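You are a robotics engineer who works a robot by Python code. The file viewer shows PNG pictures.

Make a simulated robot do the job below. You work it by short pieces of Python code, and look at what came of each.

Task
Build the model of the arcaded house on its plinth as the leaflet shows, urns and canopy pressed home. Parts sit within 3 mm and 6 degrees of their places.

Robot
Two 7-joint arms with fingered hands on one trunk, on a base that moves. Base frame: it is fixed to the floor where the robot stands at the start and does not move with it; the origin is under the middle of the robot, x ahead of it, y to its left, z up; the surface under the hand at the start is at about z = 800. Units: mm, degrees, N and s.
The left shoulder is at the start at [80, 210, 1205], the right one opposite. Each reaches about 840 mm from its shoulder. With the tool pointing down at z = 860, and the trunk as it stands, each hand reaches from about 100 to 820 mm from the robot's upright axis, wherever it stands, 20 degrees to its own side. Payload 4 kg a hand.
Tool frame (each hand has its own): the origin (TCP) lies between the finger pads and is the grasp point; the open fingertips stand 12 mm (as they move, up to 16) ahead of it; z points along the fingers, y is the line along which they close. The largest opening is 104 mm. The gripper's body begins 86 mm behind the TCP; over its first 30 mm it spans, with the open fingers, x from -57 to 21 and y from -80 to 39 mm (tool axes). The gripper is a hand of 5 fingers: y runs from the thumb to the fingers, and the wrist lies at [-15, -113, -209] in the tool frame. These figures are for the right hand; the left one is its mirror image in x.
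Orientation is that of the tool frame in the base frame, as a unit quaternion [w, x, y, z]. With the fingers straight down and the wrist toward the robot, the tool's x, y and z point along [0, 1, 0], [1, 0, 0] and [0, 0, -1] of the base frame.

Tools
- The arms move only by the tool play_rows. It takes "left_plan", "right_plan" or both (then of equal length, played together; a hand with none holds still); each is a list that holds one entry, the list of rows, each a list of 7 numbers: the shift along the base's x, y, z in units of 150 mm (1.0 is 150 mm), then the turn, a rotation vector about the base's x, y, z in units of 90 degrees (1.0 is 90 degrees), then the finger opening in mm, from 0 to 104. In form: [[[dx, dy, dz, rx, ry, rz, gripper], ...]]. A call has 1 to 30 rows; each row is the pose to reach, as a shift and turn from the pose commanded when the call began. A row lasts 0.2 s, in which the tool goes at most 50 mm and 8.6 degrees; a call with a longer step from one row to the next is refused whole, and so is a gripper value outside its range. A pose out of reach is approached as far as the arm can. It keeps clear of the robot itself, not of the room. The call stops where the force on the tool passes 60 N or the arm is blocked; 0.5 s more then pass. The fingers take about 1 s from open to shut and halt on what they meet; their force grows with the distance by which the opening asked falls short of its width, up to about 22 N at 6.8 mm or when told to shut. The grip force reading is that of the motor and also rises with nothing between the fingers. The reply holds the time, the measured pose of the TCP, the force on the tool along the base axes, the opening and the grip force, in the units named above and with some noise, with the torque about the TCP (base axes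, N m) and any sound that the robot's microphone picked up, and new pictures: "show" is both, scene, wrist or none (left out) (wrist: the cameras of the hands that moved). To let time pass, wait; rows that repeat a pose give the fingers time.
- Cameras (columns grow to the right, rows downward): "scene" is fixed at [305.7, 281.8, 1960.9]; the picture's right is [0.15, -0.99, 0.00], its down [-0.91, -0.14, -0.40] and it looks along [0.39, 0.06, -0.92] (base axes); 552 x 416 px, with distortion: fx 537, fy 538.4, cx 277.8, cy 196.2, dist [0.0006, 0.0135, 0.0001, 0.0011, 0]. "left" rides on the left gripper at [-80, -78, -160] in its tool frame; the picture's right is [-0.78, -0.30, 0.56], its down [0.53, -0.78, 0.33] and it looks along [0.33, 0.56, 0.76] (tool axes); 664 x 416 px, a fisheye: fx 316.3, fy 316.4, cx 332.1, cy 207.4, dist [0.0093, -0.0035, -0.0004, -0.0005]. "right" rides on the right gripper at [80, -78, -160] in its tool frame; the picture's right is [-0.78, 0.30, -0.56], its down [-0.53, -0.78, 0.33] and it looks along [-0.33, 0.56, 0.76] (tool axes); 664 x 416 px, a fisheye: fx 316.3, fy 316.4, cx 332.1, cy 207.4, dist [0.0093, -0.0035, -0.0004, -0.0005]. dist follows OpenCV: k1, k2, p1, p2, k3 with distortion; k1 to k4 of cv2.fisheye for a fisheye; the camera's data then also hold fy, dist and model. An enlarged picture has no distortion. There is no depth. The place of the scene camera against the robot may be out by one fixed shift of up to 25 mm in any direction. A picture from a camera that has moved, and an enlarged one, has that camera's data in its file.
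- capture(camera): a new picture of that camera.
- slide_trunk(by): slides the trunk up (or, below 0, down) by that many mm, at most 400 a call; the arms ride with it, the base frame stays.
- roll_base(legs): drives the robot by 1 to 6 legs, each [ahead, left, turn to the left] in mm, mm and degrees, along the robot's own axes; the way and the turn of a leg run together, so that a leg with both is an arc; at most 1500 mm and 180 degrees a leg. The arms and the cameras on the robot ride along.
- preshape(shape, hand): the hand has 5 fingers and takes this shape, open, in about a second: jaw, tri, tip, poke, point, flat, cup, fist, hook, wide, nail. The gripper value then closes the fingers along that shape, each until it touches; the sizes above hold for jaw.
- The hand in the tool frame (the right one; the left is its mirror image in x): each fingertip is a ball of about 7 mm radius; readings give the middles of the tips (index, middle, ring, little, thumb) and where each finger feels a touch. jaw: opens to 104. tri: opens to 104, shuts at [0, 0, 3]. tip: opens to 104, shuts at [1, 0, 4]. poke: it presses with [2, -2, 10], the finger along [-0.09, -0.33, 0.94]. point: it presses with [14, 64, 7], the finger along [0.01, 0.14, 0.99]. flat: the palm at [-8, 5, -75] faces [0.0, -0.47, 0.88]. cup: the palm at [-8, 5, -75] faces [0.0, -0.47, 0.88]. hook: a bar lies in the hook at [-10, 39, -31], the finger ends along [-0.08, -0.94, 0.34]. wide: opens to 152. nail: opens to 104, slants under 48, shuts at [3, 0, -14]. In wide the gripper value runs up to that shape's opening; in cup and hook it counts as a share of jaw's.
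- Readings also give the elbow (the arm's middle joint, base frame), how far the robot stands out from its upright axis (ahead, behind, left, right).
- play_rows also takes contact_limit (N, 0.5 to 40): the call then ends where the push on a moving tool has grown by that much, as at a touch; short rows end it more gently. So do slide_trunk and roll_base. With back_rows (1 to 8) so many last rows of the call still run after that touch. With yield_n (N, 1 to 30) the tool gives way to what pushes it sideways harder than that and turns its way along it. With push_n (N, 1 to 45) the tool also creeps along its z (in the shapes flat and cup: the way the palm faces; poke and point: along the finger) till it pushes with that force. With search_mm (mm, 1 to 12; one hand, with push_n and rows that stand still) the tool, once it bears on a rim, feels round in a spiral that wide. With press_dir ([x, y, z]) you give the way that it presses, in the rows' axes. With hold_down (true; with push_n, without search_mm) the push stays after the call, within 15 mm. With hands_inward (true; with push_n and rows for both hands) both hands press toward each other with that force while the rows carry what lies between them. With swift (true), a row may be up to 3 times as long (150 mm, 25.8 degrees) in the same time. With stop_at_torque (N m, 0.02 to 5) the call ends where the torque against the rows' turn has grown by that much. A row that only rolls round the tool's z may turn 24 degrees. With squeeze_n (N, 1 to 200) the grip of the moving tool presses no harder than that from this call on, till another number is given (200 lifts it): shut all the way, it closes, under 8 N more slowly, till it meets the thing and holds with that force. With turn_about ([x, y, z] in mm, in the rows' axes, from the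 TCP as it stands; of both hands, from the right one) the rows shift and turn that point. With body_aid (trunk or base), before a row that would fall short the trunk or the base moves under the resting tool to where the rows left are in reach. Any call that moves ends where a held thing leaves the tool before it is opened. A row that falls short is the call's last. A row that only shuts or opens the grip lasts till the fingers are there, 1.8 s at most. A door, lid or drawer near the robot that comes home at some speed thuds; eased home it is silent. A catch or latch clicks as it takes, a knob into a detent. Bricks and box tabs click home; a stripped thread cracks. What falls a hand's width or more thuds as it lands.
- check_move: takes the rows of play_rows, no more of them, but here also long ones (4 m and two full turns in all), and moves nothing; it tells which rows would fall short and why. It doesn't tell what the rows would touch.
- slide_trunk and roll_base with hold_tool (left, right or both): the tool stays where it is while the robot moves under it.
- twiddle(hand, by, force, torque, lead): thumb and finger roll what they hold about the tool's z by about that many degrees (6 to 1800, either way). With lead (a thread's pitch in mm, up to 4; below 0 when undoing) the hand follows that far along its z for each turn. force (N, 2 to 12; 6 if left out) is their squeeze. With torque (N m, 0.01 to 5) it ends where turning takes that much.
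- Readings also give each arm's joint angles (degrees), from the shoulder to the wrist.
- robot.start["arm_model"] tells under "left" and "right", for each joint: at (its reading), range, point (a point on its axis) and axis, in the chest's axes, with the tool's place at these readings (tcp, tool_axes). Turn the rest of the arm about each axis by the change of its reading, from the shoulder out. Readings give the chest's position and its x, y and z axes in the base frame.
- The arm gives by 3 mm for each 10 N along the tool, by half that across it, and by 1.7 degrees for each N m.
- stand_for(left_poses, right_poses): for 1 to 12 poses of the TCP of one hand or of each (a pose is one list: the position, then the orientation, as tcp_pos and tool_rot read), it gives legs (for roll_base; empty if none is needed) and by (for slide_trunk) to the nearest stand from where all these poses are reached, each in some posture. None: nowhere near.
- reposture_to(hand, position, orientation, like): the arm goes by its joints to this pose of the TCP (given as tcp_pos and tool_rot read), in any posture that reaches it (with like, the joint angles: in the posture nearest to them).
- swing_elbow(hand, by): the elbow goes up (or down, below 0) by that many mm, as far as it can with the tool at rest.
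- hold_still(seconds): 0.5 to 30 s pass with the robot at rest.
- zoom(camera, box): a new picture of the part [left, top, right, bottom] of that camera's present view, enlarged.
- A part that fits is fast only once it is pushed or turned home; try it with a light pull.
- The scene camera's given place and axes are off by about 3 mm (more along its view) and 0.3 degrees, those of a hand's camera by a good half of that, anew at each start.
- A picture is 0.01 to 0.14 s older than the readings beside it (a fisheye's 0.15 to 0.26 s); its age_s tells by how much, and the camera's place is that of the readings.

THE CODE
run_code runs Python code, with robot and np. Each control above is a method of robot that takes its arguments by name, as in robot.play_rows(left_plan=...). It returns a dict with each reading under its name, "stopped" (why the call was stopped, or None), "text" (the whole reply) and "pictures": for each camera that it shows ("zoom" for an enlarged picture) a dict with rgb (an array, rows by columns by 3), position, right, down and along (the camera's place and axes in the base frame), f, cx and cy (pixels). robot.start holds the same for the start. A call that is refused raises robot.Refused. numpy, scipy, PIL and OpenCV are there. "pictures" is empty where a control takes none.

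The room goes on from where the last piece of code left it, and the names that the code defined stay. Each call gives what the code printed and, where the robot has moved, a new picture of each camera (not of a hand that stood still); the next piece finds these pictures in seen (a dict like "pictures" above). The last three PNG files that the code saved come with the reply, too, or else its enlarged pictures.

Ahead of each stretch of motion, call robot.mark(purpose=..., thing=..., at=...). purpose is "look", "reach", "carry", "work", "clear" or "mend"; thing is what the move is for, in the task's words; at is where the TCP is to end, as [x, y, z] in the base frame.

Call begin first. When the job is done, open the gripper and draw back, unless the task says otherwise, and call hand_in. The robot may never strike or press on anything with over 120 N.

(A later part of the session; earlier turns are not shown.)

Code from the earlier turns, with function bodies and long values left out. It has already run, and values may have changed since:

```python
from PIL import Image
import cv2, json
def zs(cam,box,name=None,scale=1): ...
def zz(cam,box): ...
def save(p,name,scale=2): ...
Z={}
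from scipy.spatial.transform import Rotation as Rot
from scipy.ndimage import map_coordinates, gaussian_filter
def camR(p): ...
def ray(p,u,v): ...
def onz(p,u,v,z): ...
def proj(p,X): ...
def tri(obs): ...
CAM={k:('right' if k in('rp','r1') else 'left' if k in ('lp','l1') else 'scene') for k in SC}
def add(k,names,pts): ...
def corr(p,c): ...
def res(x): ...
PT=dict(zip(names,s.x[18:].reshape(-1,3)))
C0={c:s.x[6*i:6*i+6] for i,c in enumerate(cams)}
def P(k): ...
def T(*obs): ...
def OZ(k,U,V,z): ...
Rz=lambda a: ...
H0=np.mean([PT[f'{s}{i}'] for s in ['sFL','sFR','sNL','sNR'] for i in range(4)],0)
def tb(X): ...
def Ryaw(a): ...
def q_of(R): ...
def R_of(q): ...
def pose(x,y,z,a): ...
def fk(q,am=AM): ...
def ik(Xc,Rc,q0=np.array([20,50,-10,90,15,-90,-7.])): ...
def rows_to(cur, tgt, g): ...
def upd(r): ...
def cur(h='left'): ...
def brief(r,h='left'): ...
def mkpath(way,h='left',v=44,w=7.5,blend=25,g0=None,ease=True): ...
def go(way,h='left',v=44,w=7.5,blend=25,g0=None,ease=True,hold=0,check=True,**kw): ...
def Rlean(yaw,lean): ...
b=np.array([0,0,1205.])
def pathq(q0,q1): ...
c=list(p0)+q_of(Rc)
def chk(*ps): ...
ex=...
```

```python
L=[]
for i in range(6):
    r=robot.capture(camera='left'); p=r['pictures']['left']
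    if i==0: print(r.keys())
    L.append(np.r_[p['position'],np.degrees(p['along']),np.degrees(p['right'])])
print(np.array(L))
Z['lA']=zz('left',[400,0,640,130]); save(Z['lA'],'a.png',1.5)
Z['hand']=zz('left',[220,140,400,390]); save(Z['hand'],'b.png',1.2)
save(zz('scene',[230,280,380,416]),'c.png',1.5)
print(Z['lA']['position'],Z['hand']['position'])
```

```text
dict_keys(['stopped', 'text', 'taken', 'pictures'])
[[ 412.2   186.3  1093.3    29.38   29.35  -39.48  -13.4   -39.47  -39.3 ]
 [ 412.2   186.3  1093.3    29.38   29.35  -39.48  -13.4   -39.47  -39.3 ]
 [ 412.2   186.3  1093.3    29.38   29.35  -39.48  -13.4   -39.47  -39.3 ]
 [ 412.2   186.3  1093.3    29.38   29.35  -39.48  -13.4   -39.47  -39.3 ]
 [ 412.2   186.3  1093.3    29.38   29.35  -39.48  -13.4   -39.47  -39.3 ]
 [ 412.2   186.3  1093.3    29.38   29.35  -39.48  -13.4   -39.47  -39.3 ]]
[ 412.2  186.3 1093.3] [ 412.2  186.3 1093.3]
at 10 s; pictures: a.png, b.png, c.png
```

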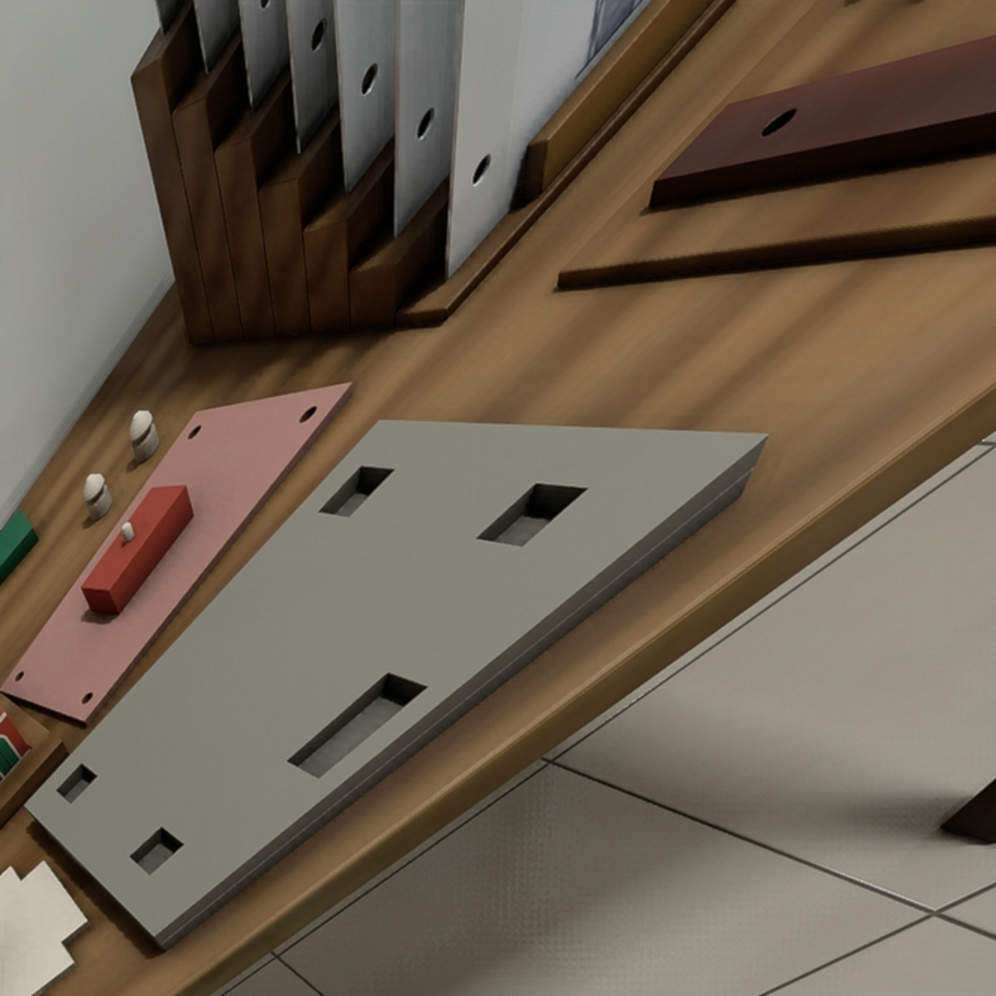

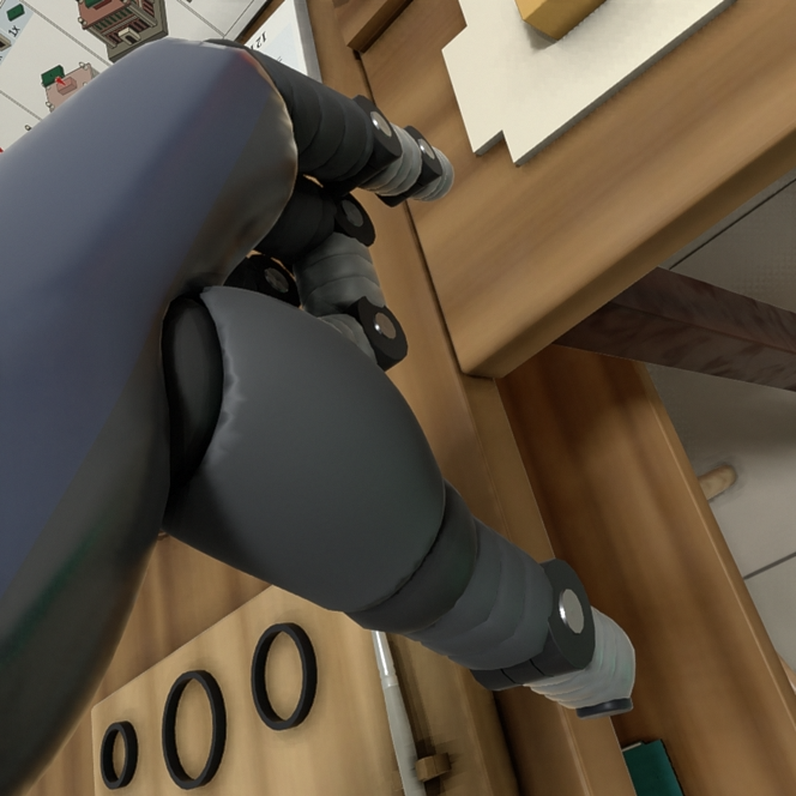

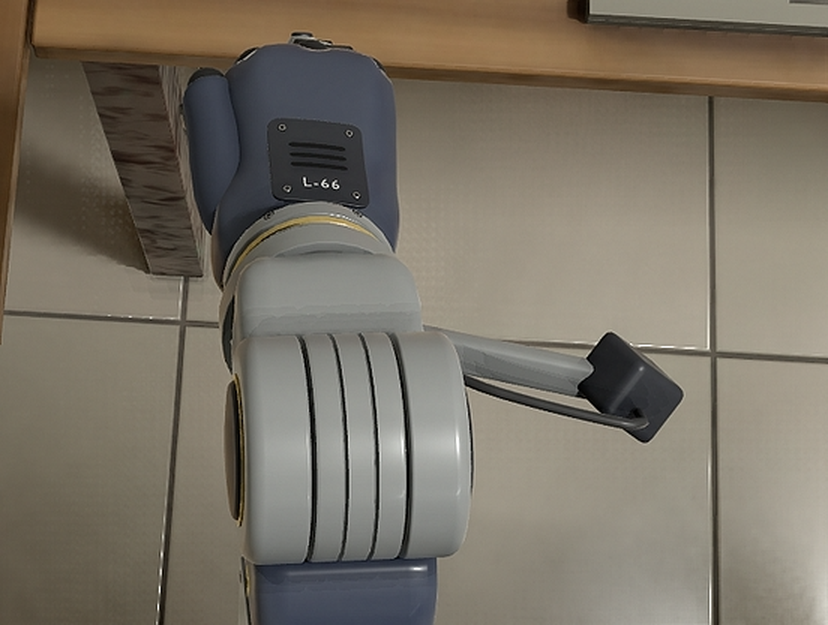

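```python
def toolray(p,u,v,xplane):
    o,d=ray(p,u,v); t,R=cur(); o=R.T@(o-t); d=R.T@d
    return o+d*(xplane-o[0])/d[0]
for n,(U,V,xp) in dict(mDIP=(385,325,2),mPIP=(348,218,2),iDIP=(427,152,-7),iPIP=(380,123,-8),tIP=(571,611,-9)).items():
    print(n,toolray(Z['hand'],U/1.2,V/1.2,xp))
Z['lA']['tcp']=cur()
robot.mark(purpose='reach',thing='first post',at=[740,330,950])
r=upd(robot.roll_base(legs=[[260,30,0]])); print(r['text'])
```

```text
mDIP [  2.     1.73 -33.68]
mPIP [  2.    26.73 -36.08]
iDIP [-7.   51.44 -9.26]
iPIP [ -8.    49.65 -28.79]
tIP [ -9.   -55.41 -20.79]
time: 11.7
left_tcp_pos: [741.9, 330.0, 949.5]
left_tool_rot: [-0.065, 0.672, 0.735, 0.059]
left_contact_force: [1.3, -0.3, -0.6]
left_moment: [-0.03, 0.0, 0.01]
left_finger_gap: 101.4
left_finger_force: 0.0
left_shape: tip
left_fingertips: [[0.5, 55.7, 4.1], [7.9, -2.8, -47.7], [25.2, -6.6, -54.6], [36.1, -9.4, -61.0], [-0.2, -60.5, 2.3]]
left_joint angles: [22.3, 24.8, -12.8, 114.1, -0.5, -100.3, -7.3]
left_elbow: [437.6, 286.6, 922.4]
right_tcp_pos: [641.2, -261.0, 1060.3]
right_tool_rot: [-0.002, 0.423, 0.906, 0.001]
right_contact_force: [0.1, 0.2, 0.1]
right_moment: [0.01, 0.05, -0.01]
right_finger_gap: 103.7
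right_finger_force: 0.1
right_shape: jaw
right_fingertips: [[6.3, 57.6, 2.6], [-10.2, 59.1, 4.2], [-27.6, 58.8, 0.0], [-42.3, 56.6, -18.7], [0.1, -59.8, 3.0]]
right_joint angles: [-22.6, 104.7, 82.8, 116.7, -78.0, -115.2, -128.5]
right_elbow: [604.1, -49.4, 1275.8]
trunk travel left (down, up): [-580.0, 260.0]
robot x, y, heading: [259.8, 30.2, 0.2]
stands out: [547.0, 270.0, 349.0, 425.0]
chest position: [267.5, 29.4, 1203.5]
chest axes: [[1.0, 0.0, -0.0062], [0.0, 1.0, -0.0005], [0.0062, 0.0005, 1.0]]
at 12 s; pictures: scene, right, left
```

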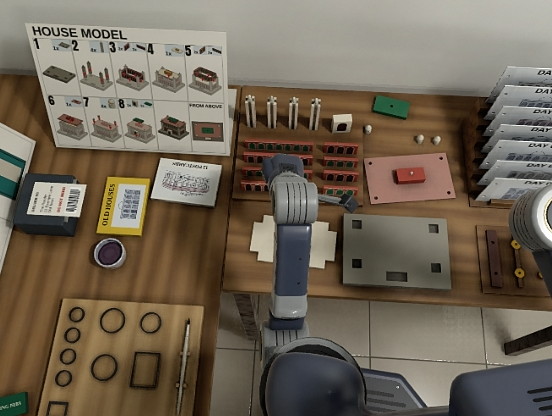

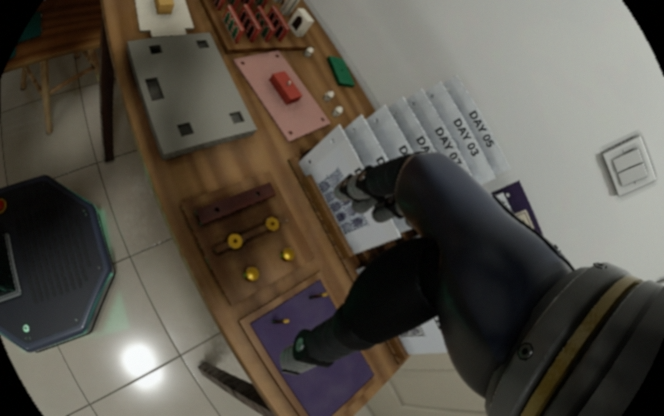

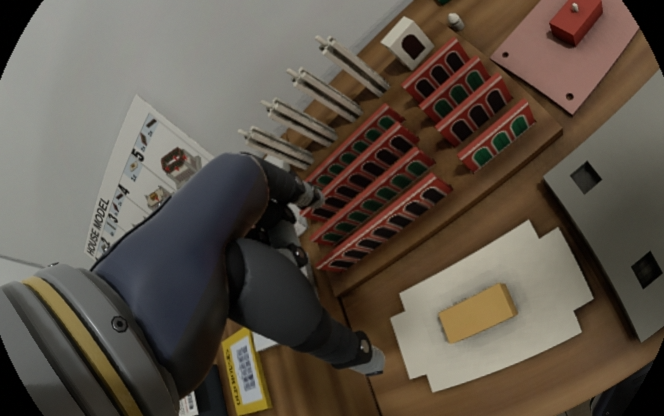

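```python
def look(X,half,cam='left',pic=None):
    """zoom about the 3D point X (nominal camera); half = half width in px of the plain picture"""
    p=pic or robot.capture(camera=cam)['pictures'][cam]
    u,v=proj(p,X)[0]; H,W=p['rgb'].shape[:2]
    bx=[max(0,u-half),max(0,v-half),min(W,u+half),min(H,v+half)]
    z=zz(cam,[int(round(x)) for x in bx]); z['cam']=cam
    if cam!='scene': z['tcp']=cur(cam)
    return z
Z['B1']=look([972,410,915],35); save(Z['B1'],'a.png',1.5)
Z['B2']=look([980,330,880],70); save(Z['B2'],'b.png',1.5)
Z['B3']=look([690,160,818],75); save(Z['B3'],'c.png',1.5)
for k in ['B1','B2','B3']: print({a:b for a,b in Z[k].items() if a not in('rgb','tcp')},Z[k]['rgb'].shape)
t,R=cur(); print(R.T@(Z['B1']['position']-t), camR(Z['B1'])@R)
t,R=Z['lA']['tcp']; print(R.T@(Z['lA']['position']-t), camR(Z['lA'])@R)
```

```text
{'position': array([ 675.6,  216.6, 1092.2]), 'right': array([-0.24, -0.69, -0.68]), 'down': array([-0.83,  0.51, -0.23]), 'along': array([ 0.51,  0.51, -0.69]), 'f': 2477.0, 'cx': 894.6, 'cy': 1045.1, 'age_s': 0.231, 'cam': 'left'} (664, 664, 3)
{'position': array([ 675.6,  216.6, 1092.2]), 'right': array([-0.24, -0.69, -0.68]), 'down': array([-0.83,  0.51, -0.23]), 'along': array([ 0.51,  0.51, -0.69]), 'f': 1232.3, 'cx': 351.1, 'cy': 861.5, 'age_s': 0.231, 'cam': 'left'} (664, 664, 3)
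{'position': array([ 675.6,  216.6, 1092.2]), 'right': array([-0.24, -0.69, -0.68]), 'down': array([-0.83,  0.51, -0.23]), 'along': array([ 0.51,  0.51, -0.69]), 'f': 647.9, 'cx': -536.2, 'cy': 220.1, 'age_s': 0.231, 'cam': 'left'} (664, 664, 3)
[ -80.41  -76.27 -159.17] [[-0.77 -0.3   0.56]
 [ 0.54 -0.78  0.33]
 [ 0.34  0.55  0.76]]
[ -80.39  -77.73 -160.27] [[-0.77 -0.3   0.56]
 [ 0.54 -0.78  0.33]
 [ 0.33  0.55  0.76]]
at 12 s; pictures: a.png, b.png, c.png
```

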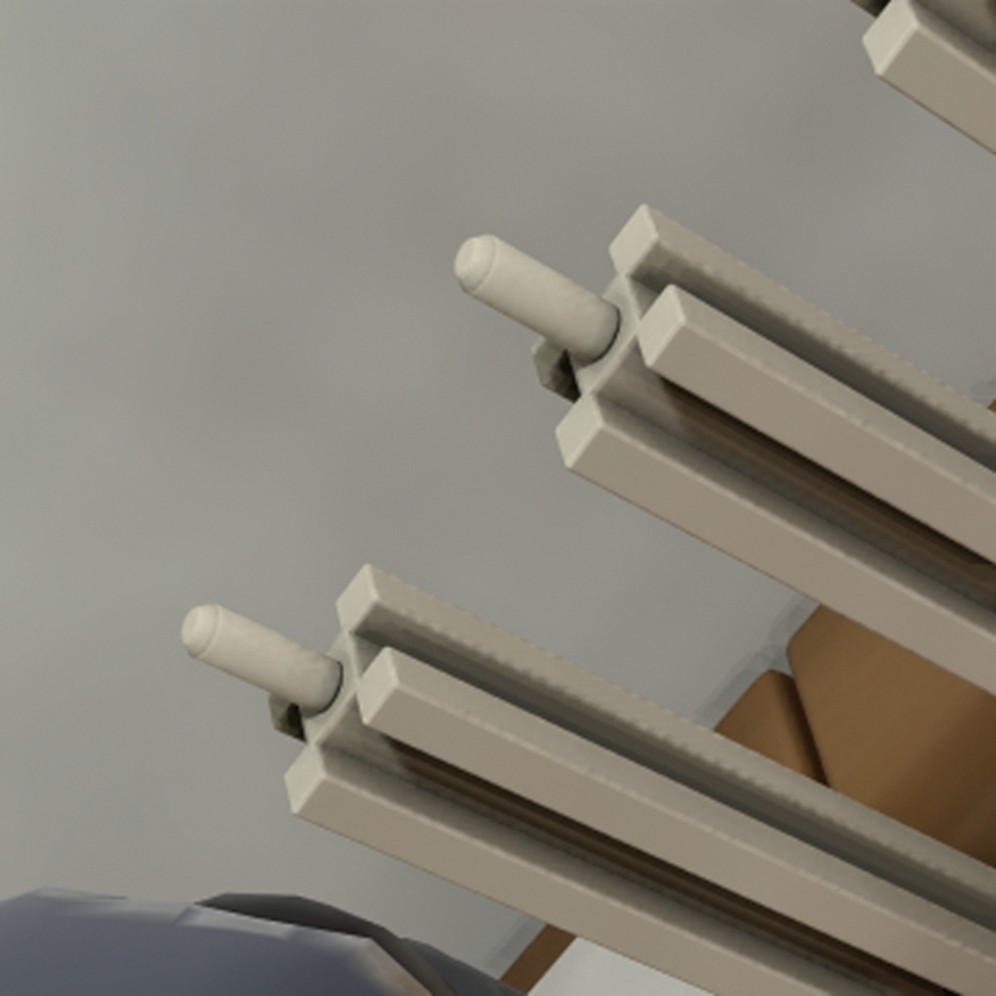

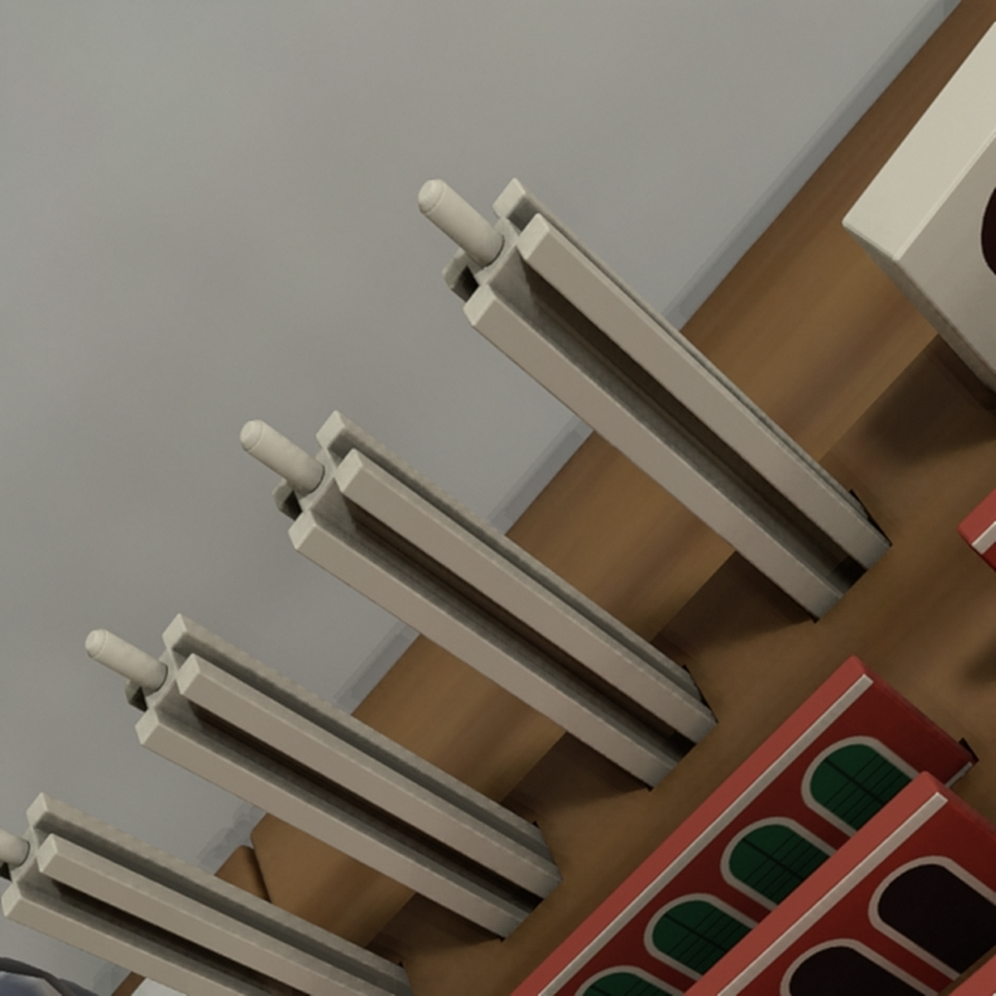

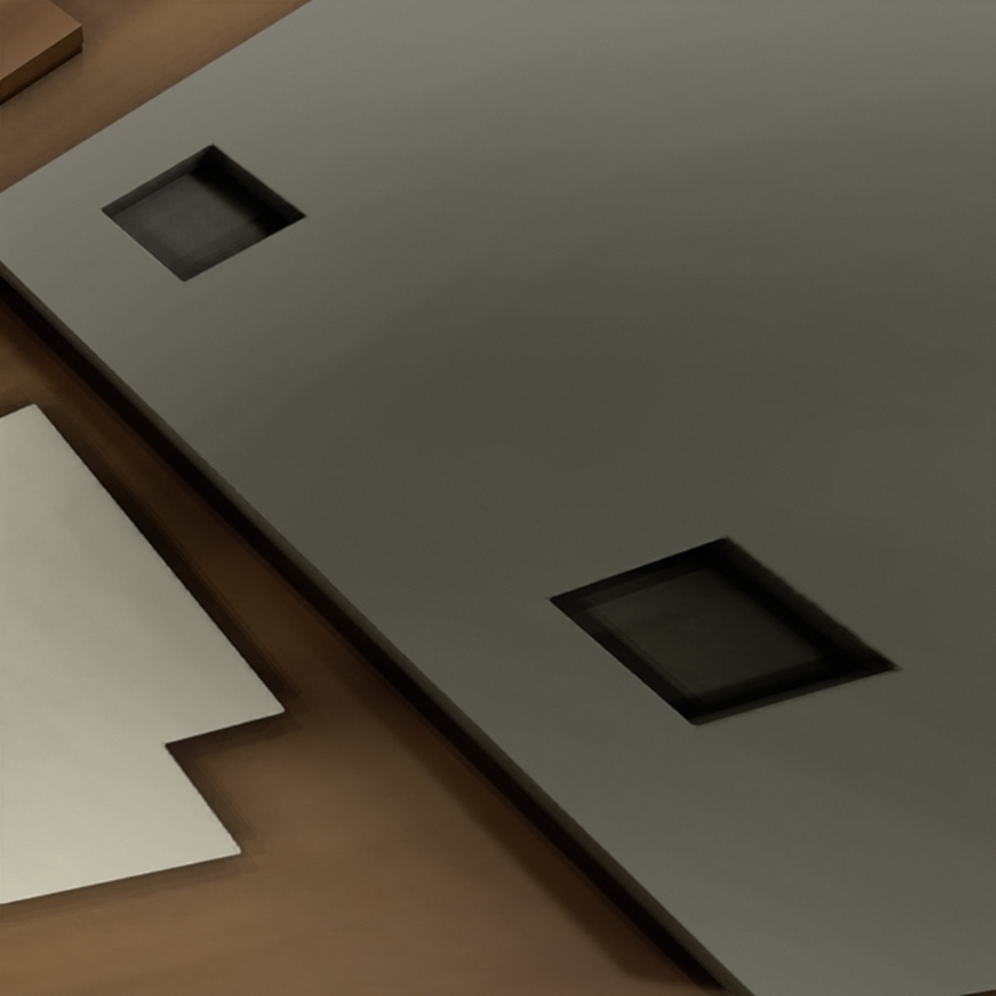

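```python
src='''
def prism(poly,z0,z1,top=True,bot=True,vert=True,hole=False):
    poly=np.array(poly,float); n=len(poly)
    area=sum(poly[i,0]*poly[(i+1)%n,1]-poly[(i+1)%n,0]*poly[i,1] for i in range(n))
    if area<0: poly=poly[::-1]
    N=[]
    for i in range(n):
        d=poly[(i+1)%n]-poly[i]; v=np.array([d[1],-d[0],0]); N.append(v/np.linalg.norm(v)*(-1 if hole else 1))
    E=[];up=np.array([0,0,1.])
    for i in range(n):
        a,b_=poly[i],poly[(i+1)%n]
        if top: E.append([[*a,z1],[*b_,z1],up,N[i]])
        if bot: E.append([[*a,z0],[*b_,z0],-up,N[i]])
        if vert: E.append([[*a,z0],[*a,z1],N[i-1],N[i]])
    return [np.array(e,float) for e in E]
def rect(cx,cy,sx,sy): return [(cx-sx/2,cy-sy/2),(cx+sx/2,cy-sy/2),(cx+sx/2,cy+sy/2),(cx-sx/2,cy+sy/2)]
def bx(cx,cy,sx,sy,z0,z1): return np.array([[cx-sx/2,cy-sy/2,z0],[cx+sx/2,cy+sy/2,z1]])
def circ(cx,cy,r,n=16): return [(cx+r*np.cos(2*np.pi*i/n),cy+r*np.sin(2*np.pi*i/n)) for i in range(n)]
def g_post(d):
    w,g,L=d['pw'],d['pg'],d['pL']; rb=(w-g)/2; c=w/2-rb/2; E=[];B=[bx(0,0,10,10,-L,0),bx(0,0,6,6,0,17)]
    for sx in(-1,1):
        for sy in(-1,1):
            B.append(bx(sx*c,sy*c,rb,rb,-L,0))
            for e in prism(rect(sx*c,sy*c,rb,rb),-L,0):
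                if e[0,2]!=e[1,2] and abs(e[0,0])<g/2+.01 and abs(e[0,1])<g/2+.01: continue
                E.append(e)
    return E,B
def g_plinth(d):
    E=prism(rect(d['ao'],0,d['PA'],d['PB']),-18,0,bot=False,vert=False)
    for sx in(-1,1):
        for sy in(-1,1): E+=prism(rect(sx*d['ha'],sy*d['hb'],d['sk'],d['sk']),-12,0,bot=False,vert=False,hole=True)
    E+=prism(rect(d['sa'],0,d['sw'],d['sl']),-12,0,bot=False,vert=False,hole=True)
    return E,[bx(d['ao'],0,d['PA'],d['PB'],-18,0)]
def g_wall(Lk,Hk):
    def g(d): return prism(rect(0,0,d['wt'],d[Lk]),-d[Hk],0),[bx(0,0,d['wt'],d[Lk],-d[Hk],0)]
    return g
def g_floor(d):
    a,b_,a2,b2=d['fa']/2,d['fb']/2,d['fa2']/2,d['fb2']/2
    poly=[(a,-b2),(a,b2),(a2,b2),(a2,b_),(-a2,b_),(-a2,b2),(-a,b2),(-a,-b2),(-a2,-b2),(-a2,-b_),(a2,-b_),(a2,-b2)]
    return prism(poly,-4,0,bot=False,vert=False)+prism(rect(0,0,30,60),0,d['fh'],bot=False),[bx(0,0,2*a,2*b2,-4,0),bx(0,0,2*a2,2*b_,-4,0),bx(0,0,30,60,0,d['fh'])]
def g_roof(d):
    E=prism(rect(0,0,d['ra'],d['rb']),-4,0,bot=False,vert=False)+prism(rect(0,0,d['rba'],d['rbb']),0,d['rh'],bot=False)
    for sx in(-1,1):
        for sy in(-1,1): E+=prism(circ(sx*d['ha'],sy*d['hb'],d['rr']),-4,0,bot=False,vert=False,hole=True)
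    return E,[bx(0,0,d['ra'],d['rb'],-4,0),bx(0,0,d['rba'],d['rbb'],0,d['rh'])]
def g_box(ka,kb,kh,hole=None):
    def g(d):
        E=prism(rect(0,0,d[ka],d[kb]),-d[kh],0)
        if hole: E+=prism(circ(0,0,d[hole]),-4,0,bot=False,vert=False,hole=True)
        return E,[bx(0,0,d[ka],d[kb],-d[kh],0)]
    return g
def Rp(p): return Rot.from_euler('xyz',p[3:6],degrees=True).as_matrix()
def campose(p,c,e=None):
    """mount correction c (camera axes: shift mm, turn deg); e: extra correction of the same kind"""
    q={k:v for k,v in p.items()}; R=camR(p); c=np.array(c,float)+(0 if e is None else e)
    q['position']=np.array(p['position'],float)+R.T@c[:3]
    q['right'],q['down'],q['along']=Rot.from_rotvec(np.radians(c[3:])).as_matrix().T@R
    return q
def blocked(o,X,names,objs,dims):
    bl=np.zeros(len(X),bool)
    for n in names:
        ob=objs[n]; R=Rp(ob['p']); oo=R.T@(o-ob['p'][:3]); XX=(X-ob['p'][:3])@R; D=XX-oo
        D[np.abs(D)<1e-9]=1e-9; ln=np.linalg.norm(D,axis=1)
        for B in ob['g'](dims)[1]:
            t0=(B[0]+.12-oo)/D; t1=(B[1]-.12-oo)/D
            tn=np.minimum(t0,t1).max(1); tf=np.maximum(t0,t1).min(1)
            bl|=(tn<tf)&(tn<1-0.5/ln)&(tf>0)
    return bl
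def handblock(o,X,hand):
    bl=np.zeros(len(X),bool)
    if hand is None: return bl
    for a,b_,r in hand:
        for t in np.linspace(0,1,max(2,int(np.linalg.norm(b_-a)/3))):
            c=a+(b_-a)*t; D=X-o; ln=np.linalg.norm(D,axis=1); u=D/ln[:,None]; s_=u@(c-o)
            dist=np.sqrt(np.maximum(np.sum((c-o)**2)-s_**2,0)); bl|=(dist<r)&(s_<ln+r)
    return bl
def samples(pc,use,objs,dims,step=7,occl=None):
    out=[];H,W=pc['rgb'].shape[:2];o=pc['position']
    for n in use:
        ob=objs[n];R=Rp(ob['p']);E=np.array(ob['g'](dims)[0]);idx=[];ts=[]
        for i,e in enumerate(E):
            A=R@e[0]+ob['p'][:3];B=R@e[1]+ob['p'][:3];v=o-(A+B)/2;v/=np.linalg.norm(v)
            f1,f2=(R@e[2])@v,(R@e[3])@v
            if max(f1,f2)<0.03: continue
            if min((A-o)@pc['along'],(B-o)@pc['along'])<20: continue
            if 'keep' in ob and not ob['keep'](e,f1,f2): continue
            uv=proj(pc,[A,B]);l=np.linalg.norm(uv[1]-uv[0]);m=int(np.clip(l/step,1,250))
            for t in (np.arange(m)+.5)/m: idx.append(i);ts.append(t)
        if not idx: continue
        idx=np.array(idx);ts=np.array(ts);X=(E[idx,0]+(E[idx,1]-E[idx,0])*ts[:,None])@R.T+ob['p'][:3]
        Dn=(E[idx,1]-E[idx,0])@R.T;Dn/=np.linalg.norm(Dn,axis=1)[:,None]
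        uv=proj(pc,X);tg=proj(pc,X+Dn*.1)-uv;tg/=np.linalg.norm(tg,axis=1)[:,None]+1e-12
        ok=(uv[:,0]>4)&(uv[:,0]<W-5)&(uv[:,1]>4)&(uv[:,1]<H-5)
        if not ok.any(): continue
        ok&=~blocked(o,X,occl if occl is not None else list(objs),objs,dims)&~handblock(o,X,pc.get('hand'))
        if ok.any(): out.append(dict(n=n,idx=idx[ok],t=ts[ok],uv=uv[ok],tg=tg[ok],X=X[ok]))
    return out
def search(pc,s,rad,thr=2.0):
    if 'sm' not in pc:
        im=pc['rgb'].astype(np.float32); pc['sm']=np.stack([gaussian_filter(np.sqrt(im[...,c]+8)*20,0.9) for c in range(3)])
    nr=np.c_[-s['tg'][:,1],s['tg'][:,0]];ks=np.arange(-rad-1,rad+1.01,.5);prof=0
    for a in(-2,0,2):
        q=s['uv'][:,None,:]+nr[:,None,:]*ks[None,:,None]+s['tg'][:,None,:]*a
        prof=prof+np.stack([map_coordinates(pc['sm'][c],[q[...,1],q[...,0]],order=1,mode='nearest') for c in range(3)],-1)/3
    G=np.linalg.norm(prof[:,2:]-prof[:,:-2],axis=2)/np.sqrt(3);kk=ks[1:-1]
    pk=np.zeros_like(G,bool);pk[:,1:-1]=(G[:,1:-1]>=G[:,:-2])&(G[:,1:-1]>G[:,2:])&(G[:,1:-1]>thr)
    sc=np.where(pk,np.minimum(G,12)*np.exp(-.5*(kk/(rad*.6))**2),0);j=np.clip(sc.argmax(1),1,len(kk)-2);ar=np.arange(len(j))
    ok=sc.max(1)>0;a,b_,c=G[ar,j-1],G[ar,j],G[ar,j+1]
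    off=kk[j]+.5*np.clip(.5*(a-c)/np.minimum(a-2*b_+c,-1e-6),-1,1)
    s['m']=s['uv']+nr*off[:,None];s['nr']=nr;s['ok']=ok;s['w']=np.sqrt(np.clip(b_/8,0.1,1))*ok
def fit(pics,objs,dims,mount,free_obj,free_dim={},free_mount={},free_grp={},grp=None,rads=(8,5,3,2,2),occl=None,verbose=True,extra=None,step=7):
    """pics: list of (pic,use). free_obj {name: sigma6}, free_dim {key:sigma}, free_mount {cam:sigma6}, free_grp {group:sigma6}"""
    grp={} if grp is None else grp
    for g in free_grp: grp.setdefault(g,np.zeros(6))
    var=[]
    for n,sg in free_obj.items(): var+=[(objs[n]['p'],i,x,n) for i,x in enumerate(sg) if x>0]
    for n,sg in free_mount.items(): var+=[(mount[n],i,x,n) for i,x in enumerate(sg) if x>0]
    for n,sg in free_grp.items(): var+=[(grp[n],i,x,n) for i,x in enumerate(sg) if x>0]
    var+=[(dims,k,x,'dim') for k,x in free_dim.items()]
    x0=np.array([v[0][v[1]] for v in var],float);sg=np.array([v[2] for v in var],float)
    def setx(x):
        for v,xi in zip(var,x): v[0][v[1]]=float(xi)
    def pc_(p): return campose(p,mount[p['cam']],grp.get(p.get('grp')))
    x=x0.copy()
    for rad in rads:
        SS=[]
        for p,use in pics:
            if 'sm' not in p:
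                im=p['rgb'].astype(np.float32); p['sm']=np.stack([gaussian_filter(np.sqrt(im[...,c]+8)*20,0.9) for c in range(3)])
            pc=pc_(p);ss=samples(pc,use,objs,dims,occl=occl,step=step)
            for s in ss: search(pc,s,rad)
            SS.append(ss)
        Ec={}
        def res(x):
            setx(x);r=[];key=tuple(dims[k] for k in free_dim)
            for (p,use),ss in zip(pics,SS):
                pc=pc_(p)
                for s in ss:
                    ob=objs[s['n']]
                    if (s['n'],key) not in Ec: Ec[s['n'],key]=np.array(ob['g'](dims)[0])
                    E=Ec[s['n'],key];X=(E[s['idx'],0]+(E[s['idx'],1]-E[s['idx'],0])*s['t'][:,None])@Rp(ob['p']).T+ob['p'][:3]
                    r.append(np.sum((proj(pc,X)-s['m'])*s['nr'],1)*s['w'])
            return np.concatenate(r)
        for it in range(3):
            r0=res(x);J=np.stack([(res(x+np.eye(len(x))[i]*1e-3)-r0)/1e-3 for i in range(len(x))],1)
            w=1/(1+(r0/max(.6,rad*.3))**2)/1.5**2
            Hs=J.T@(J*w[:,None])+np.diag(1/sg**2);g=J.T@(w*r0)+(x-x0)/sg**2
            if extra is not None:
                def ef(x): setx(x); return np.array(extra(),float)
                e0=ef(x);Je=np.stack([(ef(x+np.eye(len(x))[i]*1e-3)-e0)/1e-3 for i in range(len(x))],1);Hs=Hs+Je.T@Je;g=g+Je.T@e0
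            x=x-np.linalg.solve(Hs,g)
        r0=res(x)
    ok=np.concatenate([s['ok'] for ss in SS for s in ss]);sd=np.sqrt(np.diag(np.linalg.inv(Hs)))
    if verbose:
        print('fit n',len(ok),'found %.2f'%ok.mean(),'med %.2f px'%np.median(np.abs(r0[ok])))
        for n in free_obj: print('  ',n,objs[n]['p'],'sd',np.array([s_ for v,s_ in zip(var,sd) if v[3]==n]))
        for n in free_mount: print('   mount',n,mount[n],'sd',np.array([s_ for v,s_ in zip(var,sd) if v[3]==n]))
        for n in free_grp: print('   grp',n,grp[n])
        if free_dim: print('  ',{k:round(dims[k],2) for k in free_dim})
    return grp
def overlay(p,use,objs,dims,mount,grp=None,scale=1.5,occl=None):
    pc=campose(p,mount[p['cam']],(grp or {}).get(p.get('grp')))
    im=cv2.resize(p['rgb'],None,fx=scale,fy=scale,interpolation=cv2.INTER_CUBIC)
    for s in samples(pc,use,objs,dims,step=6,occl=occl):
        for u,v in s['uv']: cv2.circle(im,(int(round(((u+.5)*scale-.5)*16)),int(round(((v+.5)*scale-.5)*16))),14,(0,255,255),-1,cv2.LINE_AA,4)
    return im
def show(ims,name,maxw=1400):
    h=max(i.shape[0] for i in ims); im=np.concatenate([np.pad(i,((0,h-i.shape[0]),(0,4),(0,0))) for i in ims],1)
    if im.shape[1]>maxw: im=cv2.resize(im,None,fx=maxw/im.shape[1],fy=maxw/im.shape[1],interpolation=cv2.INTER_AREA)
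    Image.fromarray(im).save(name)
'''
exec(src)
D=dict(pw=20,pg=8,pL=114,ao=-12,PA=160,PB=230,ha=45,hb=85,sk=20.7,sa=-69.5,sw=20.7,sl=45,wt=5,LL=159.3,LS=79.3,HD=50,HG=45,fa=108,fb=189.5,fa2=68.5,fb2=149,fh=25,ra=114,rb=194,rba=32,rbb=64,rh=20,rr=3.8,poa=19,pob=44,poh=52,ca=44,cb=80,ch=10,cr=3)
def TP(a,b_,z,yaw=5.15): 
    X=Rz(5.15)@[a,b_,0]+[H0[0],H0[1],z]; return np.r_[X,0,0,yaw].astype(float)
OB={'plinth':dict(g=g_plinth,p=TP(0,0,818.3))}
for i in range(4): OB[f'p{i+1}']=dict(g=g_post,p=TP(296,341.3-50.05*i,916))
for i,(hk,z) in enumerate([('HD',852),('HG',847),('HD',852),('HG',847)]): OB[f'W{i+1}']=dict(g=g_wall('LL',hk),p=TP(121+36.1*i,271.6,z))
for i,(hk,z) in enumerate([('HG',847),('HD',852),('HG',847),('HD',852)]): OB[f'w{i+1}']=dict(g=g_wall('LS',hk),p=TP(121+36.1*i,126,z))
OB['floor']=dict(g=g_floor,p=np.array([687,297.8,804.3,0,0,1.1]))
OB['roof']=dict(g=g_roof,p=np.array([881.2,49.9,804.6,0,0,13.]))
OB['porch']=dict(g=g_box('poa','pob','poh'),p=np.array([984.3,223.5,863.4,0,0,12.8]))
OB['rack']=dict(g=lambda d:([],[bx(0,0,232,300,-12,0)]),p=TP(204,224,812))
print(tb(PT['w4a']),tb(PT['w4b']))
MT={}
for cname,k in (('scene','plinth'),('right','rp'),('left','lp')):
    R=camR(Z[k]); MT[cname]=np.r_[R@C0[cname][:3],R@C0[cname][3:]]
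for k in Z:
    if k in CAM: Z[k]['cam']=CAM[k]; Z[k]['grp']=CAM[k]+'0'
Z['lA']['cam']='left';Z['lA']['grp']='leftA'
for k in('B1','B2','B3'): Z[k]['grp']='leftB'
show([overlay(Z['B2'],list(OB)[:-1],OB,D,MT)],'a.png')
show([overlay(Z['lA'],list(OB)[:-1],OB,D,MT)],'b.png')
show([overlay(Z['l1'],list(OB)[:-1],OB,D,MT)],'c.png')
```

```text
[226.46 165.24 852.44] [226.27  86.24 853.52]
at 12 s; pictures: a.png, b.png, c.png
```

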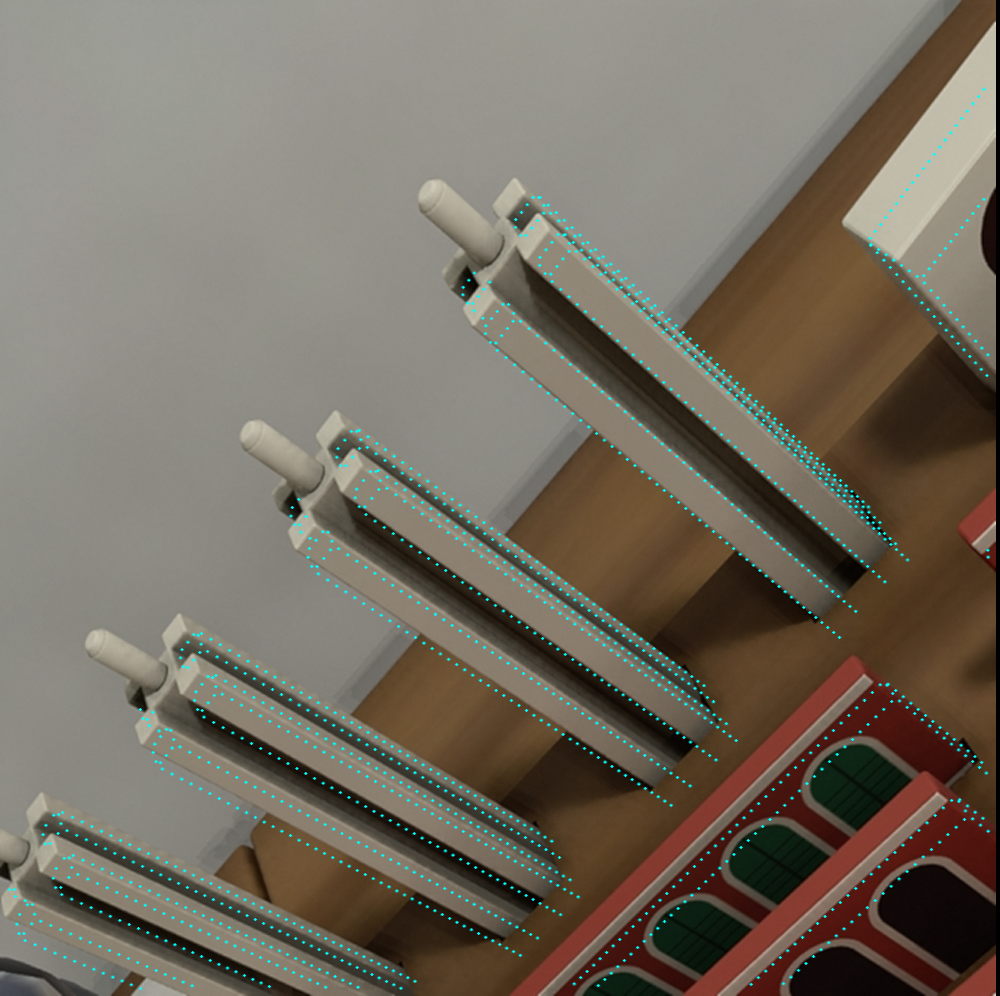

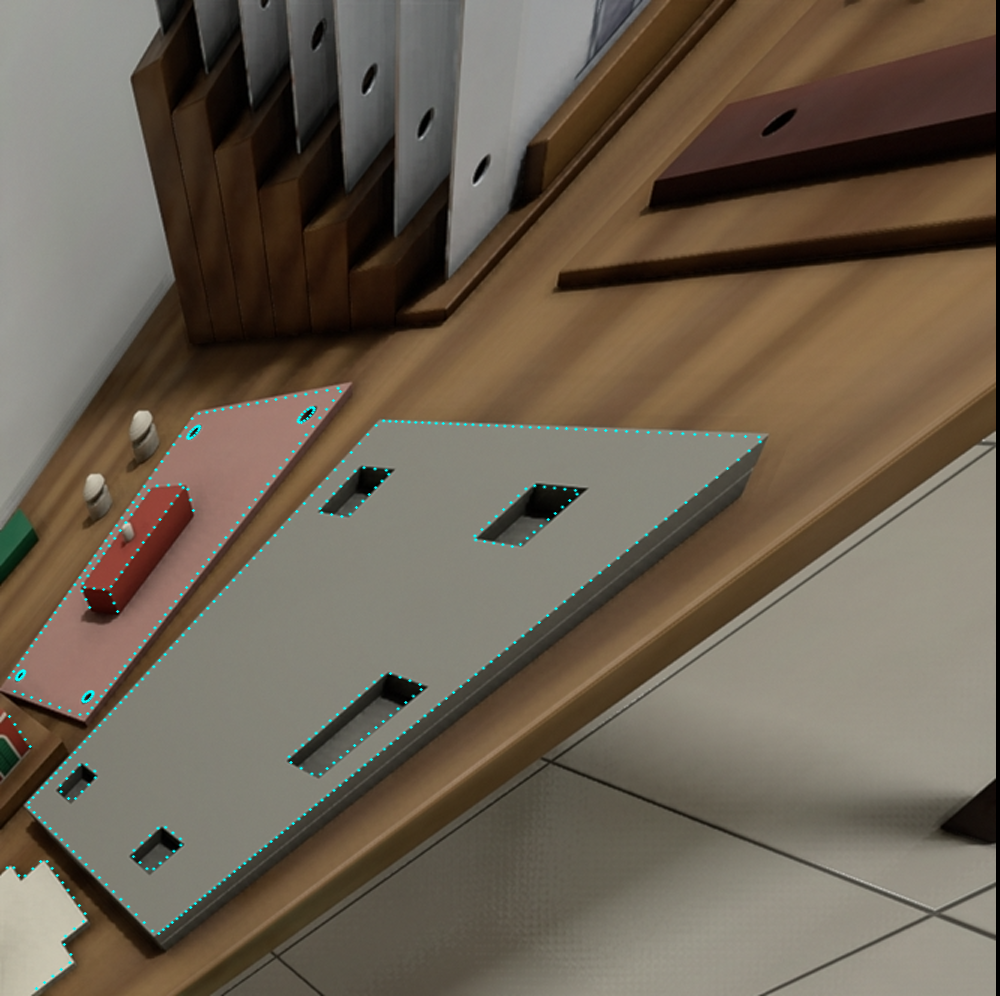

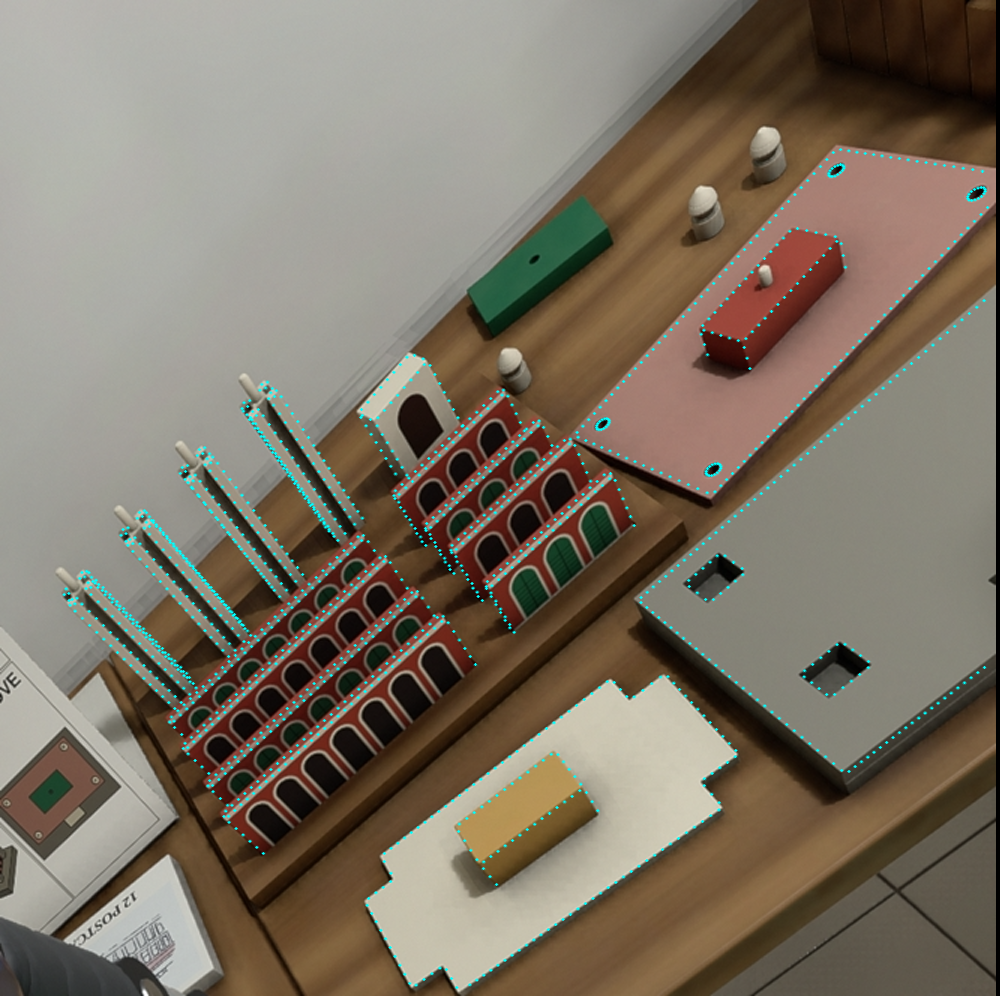

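```python
import time
for i in range(2):
    time.sleep(0.6)
    r=robot.capture(camera='left'); print(r['text'],r['taken'],r['pictures']['left']['position'],r['pictures']['left']['age_s'])
Z['C2']=look([980,330,880],70); Z['C2']['grp']='leftC'
print(np.abs(Z['C2']['rgb'].astype(int)-Z['B2']['rgb']).mean(), Z['C2']['position'],Z['C2']['cx'],Z['B2']['cx'])
Z['rC']=look([720,72,818],75,'right'); Z['rC']['grp']='rightC'
D['ao']=-12.8
show([overlay(Z['C2'],list(OB)[:-1],OB,D,MT)],'a.png')
show([overlay(Z['rC'],list(OB)[:-1],OB,D,MT)],'b.png')
show([overlay(Z['B3'],list(OB)[:-1],OB,D,MT)],'c.png')
```

```text
taken  [ 675.6  216.6 1092.2] 0.231
taken  [ 675.6  216.6 1092.2] 0.231
3.000148939130014 [ 675.6  216.6 1092.2] 351.1 351.1
at 12 s; pictures: a.png, b.png, c.png
```

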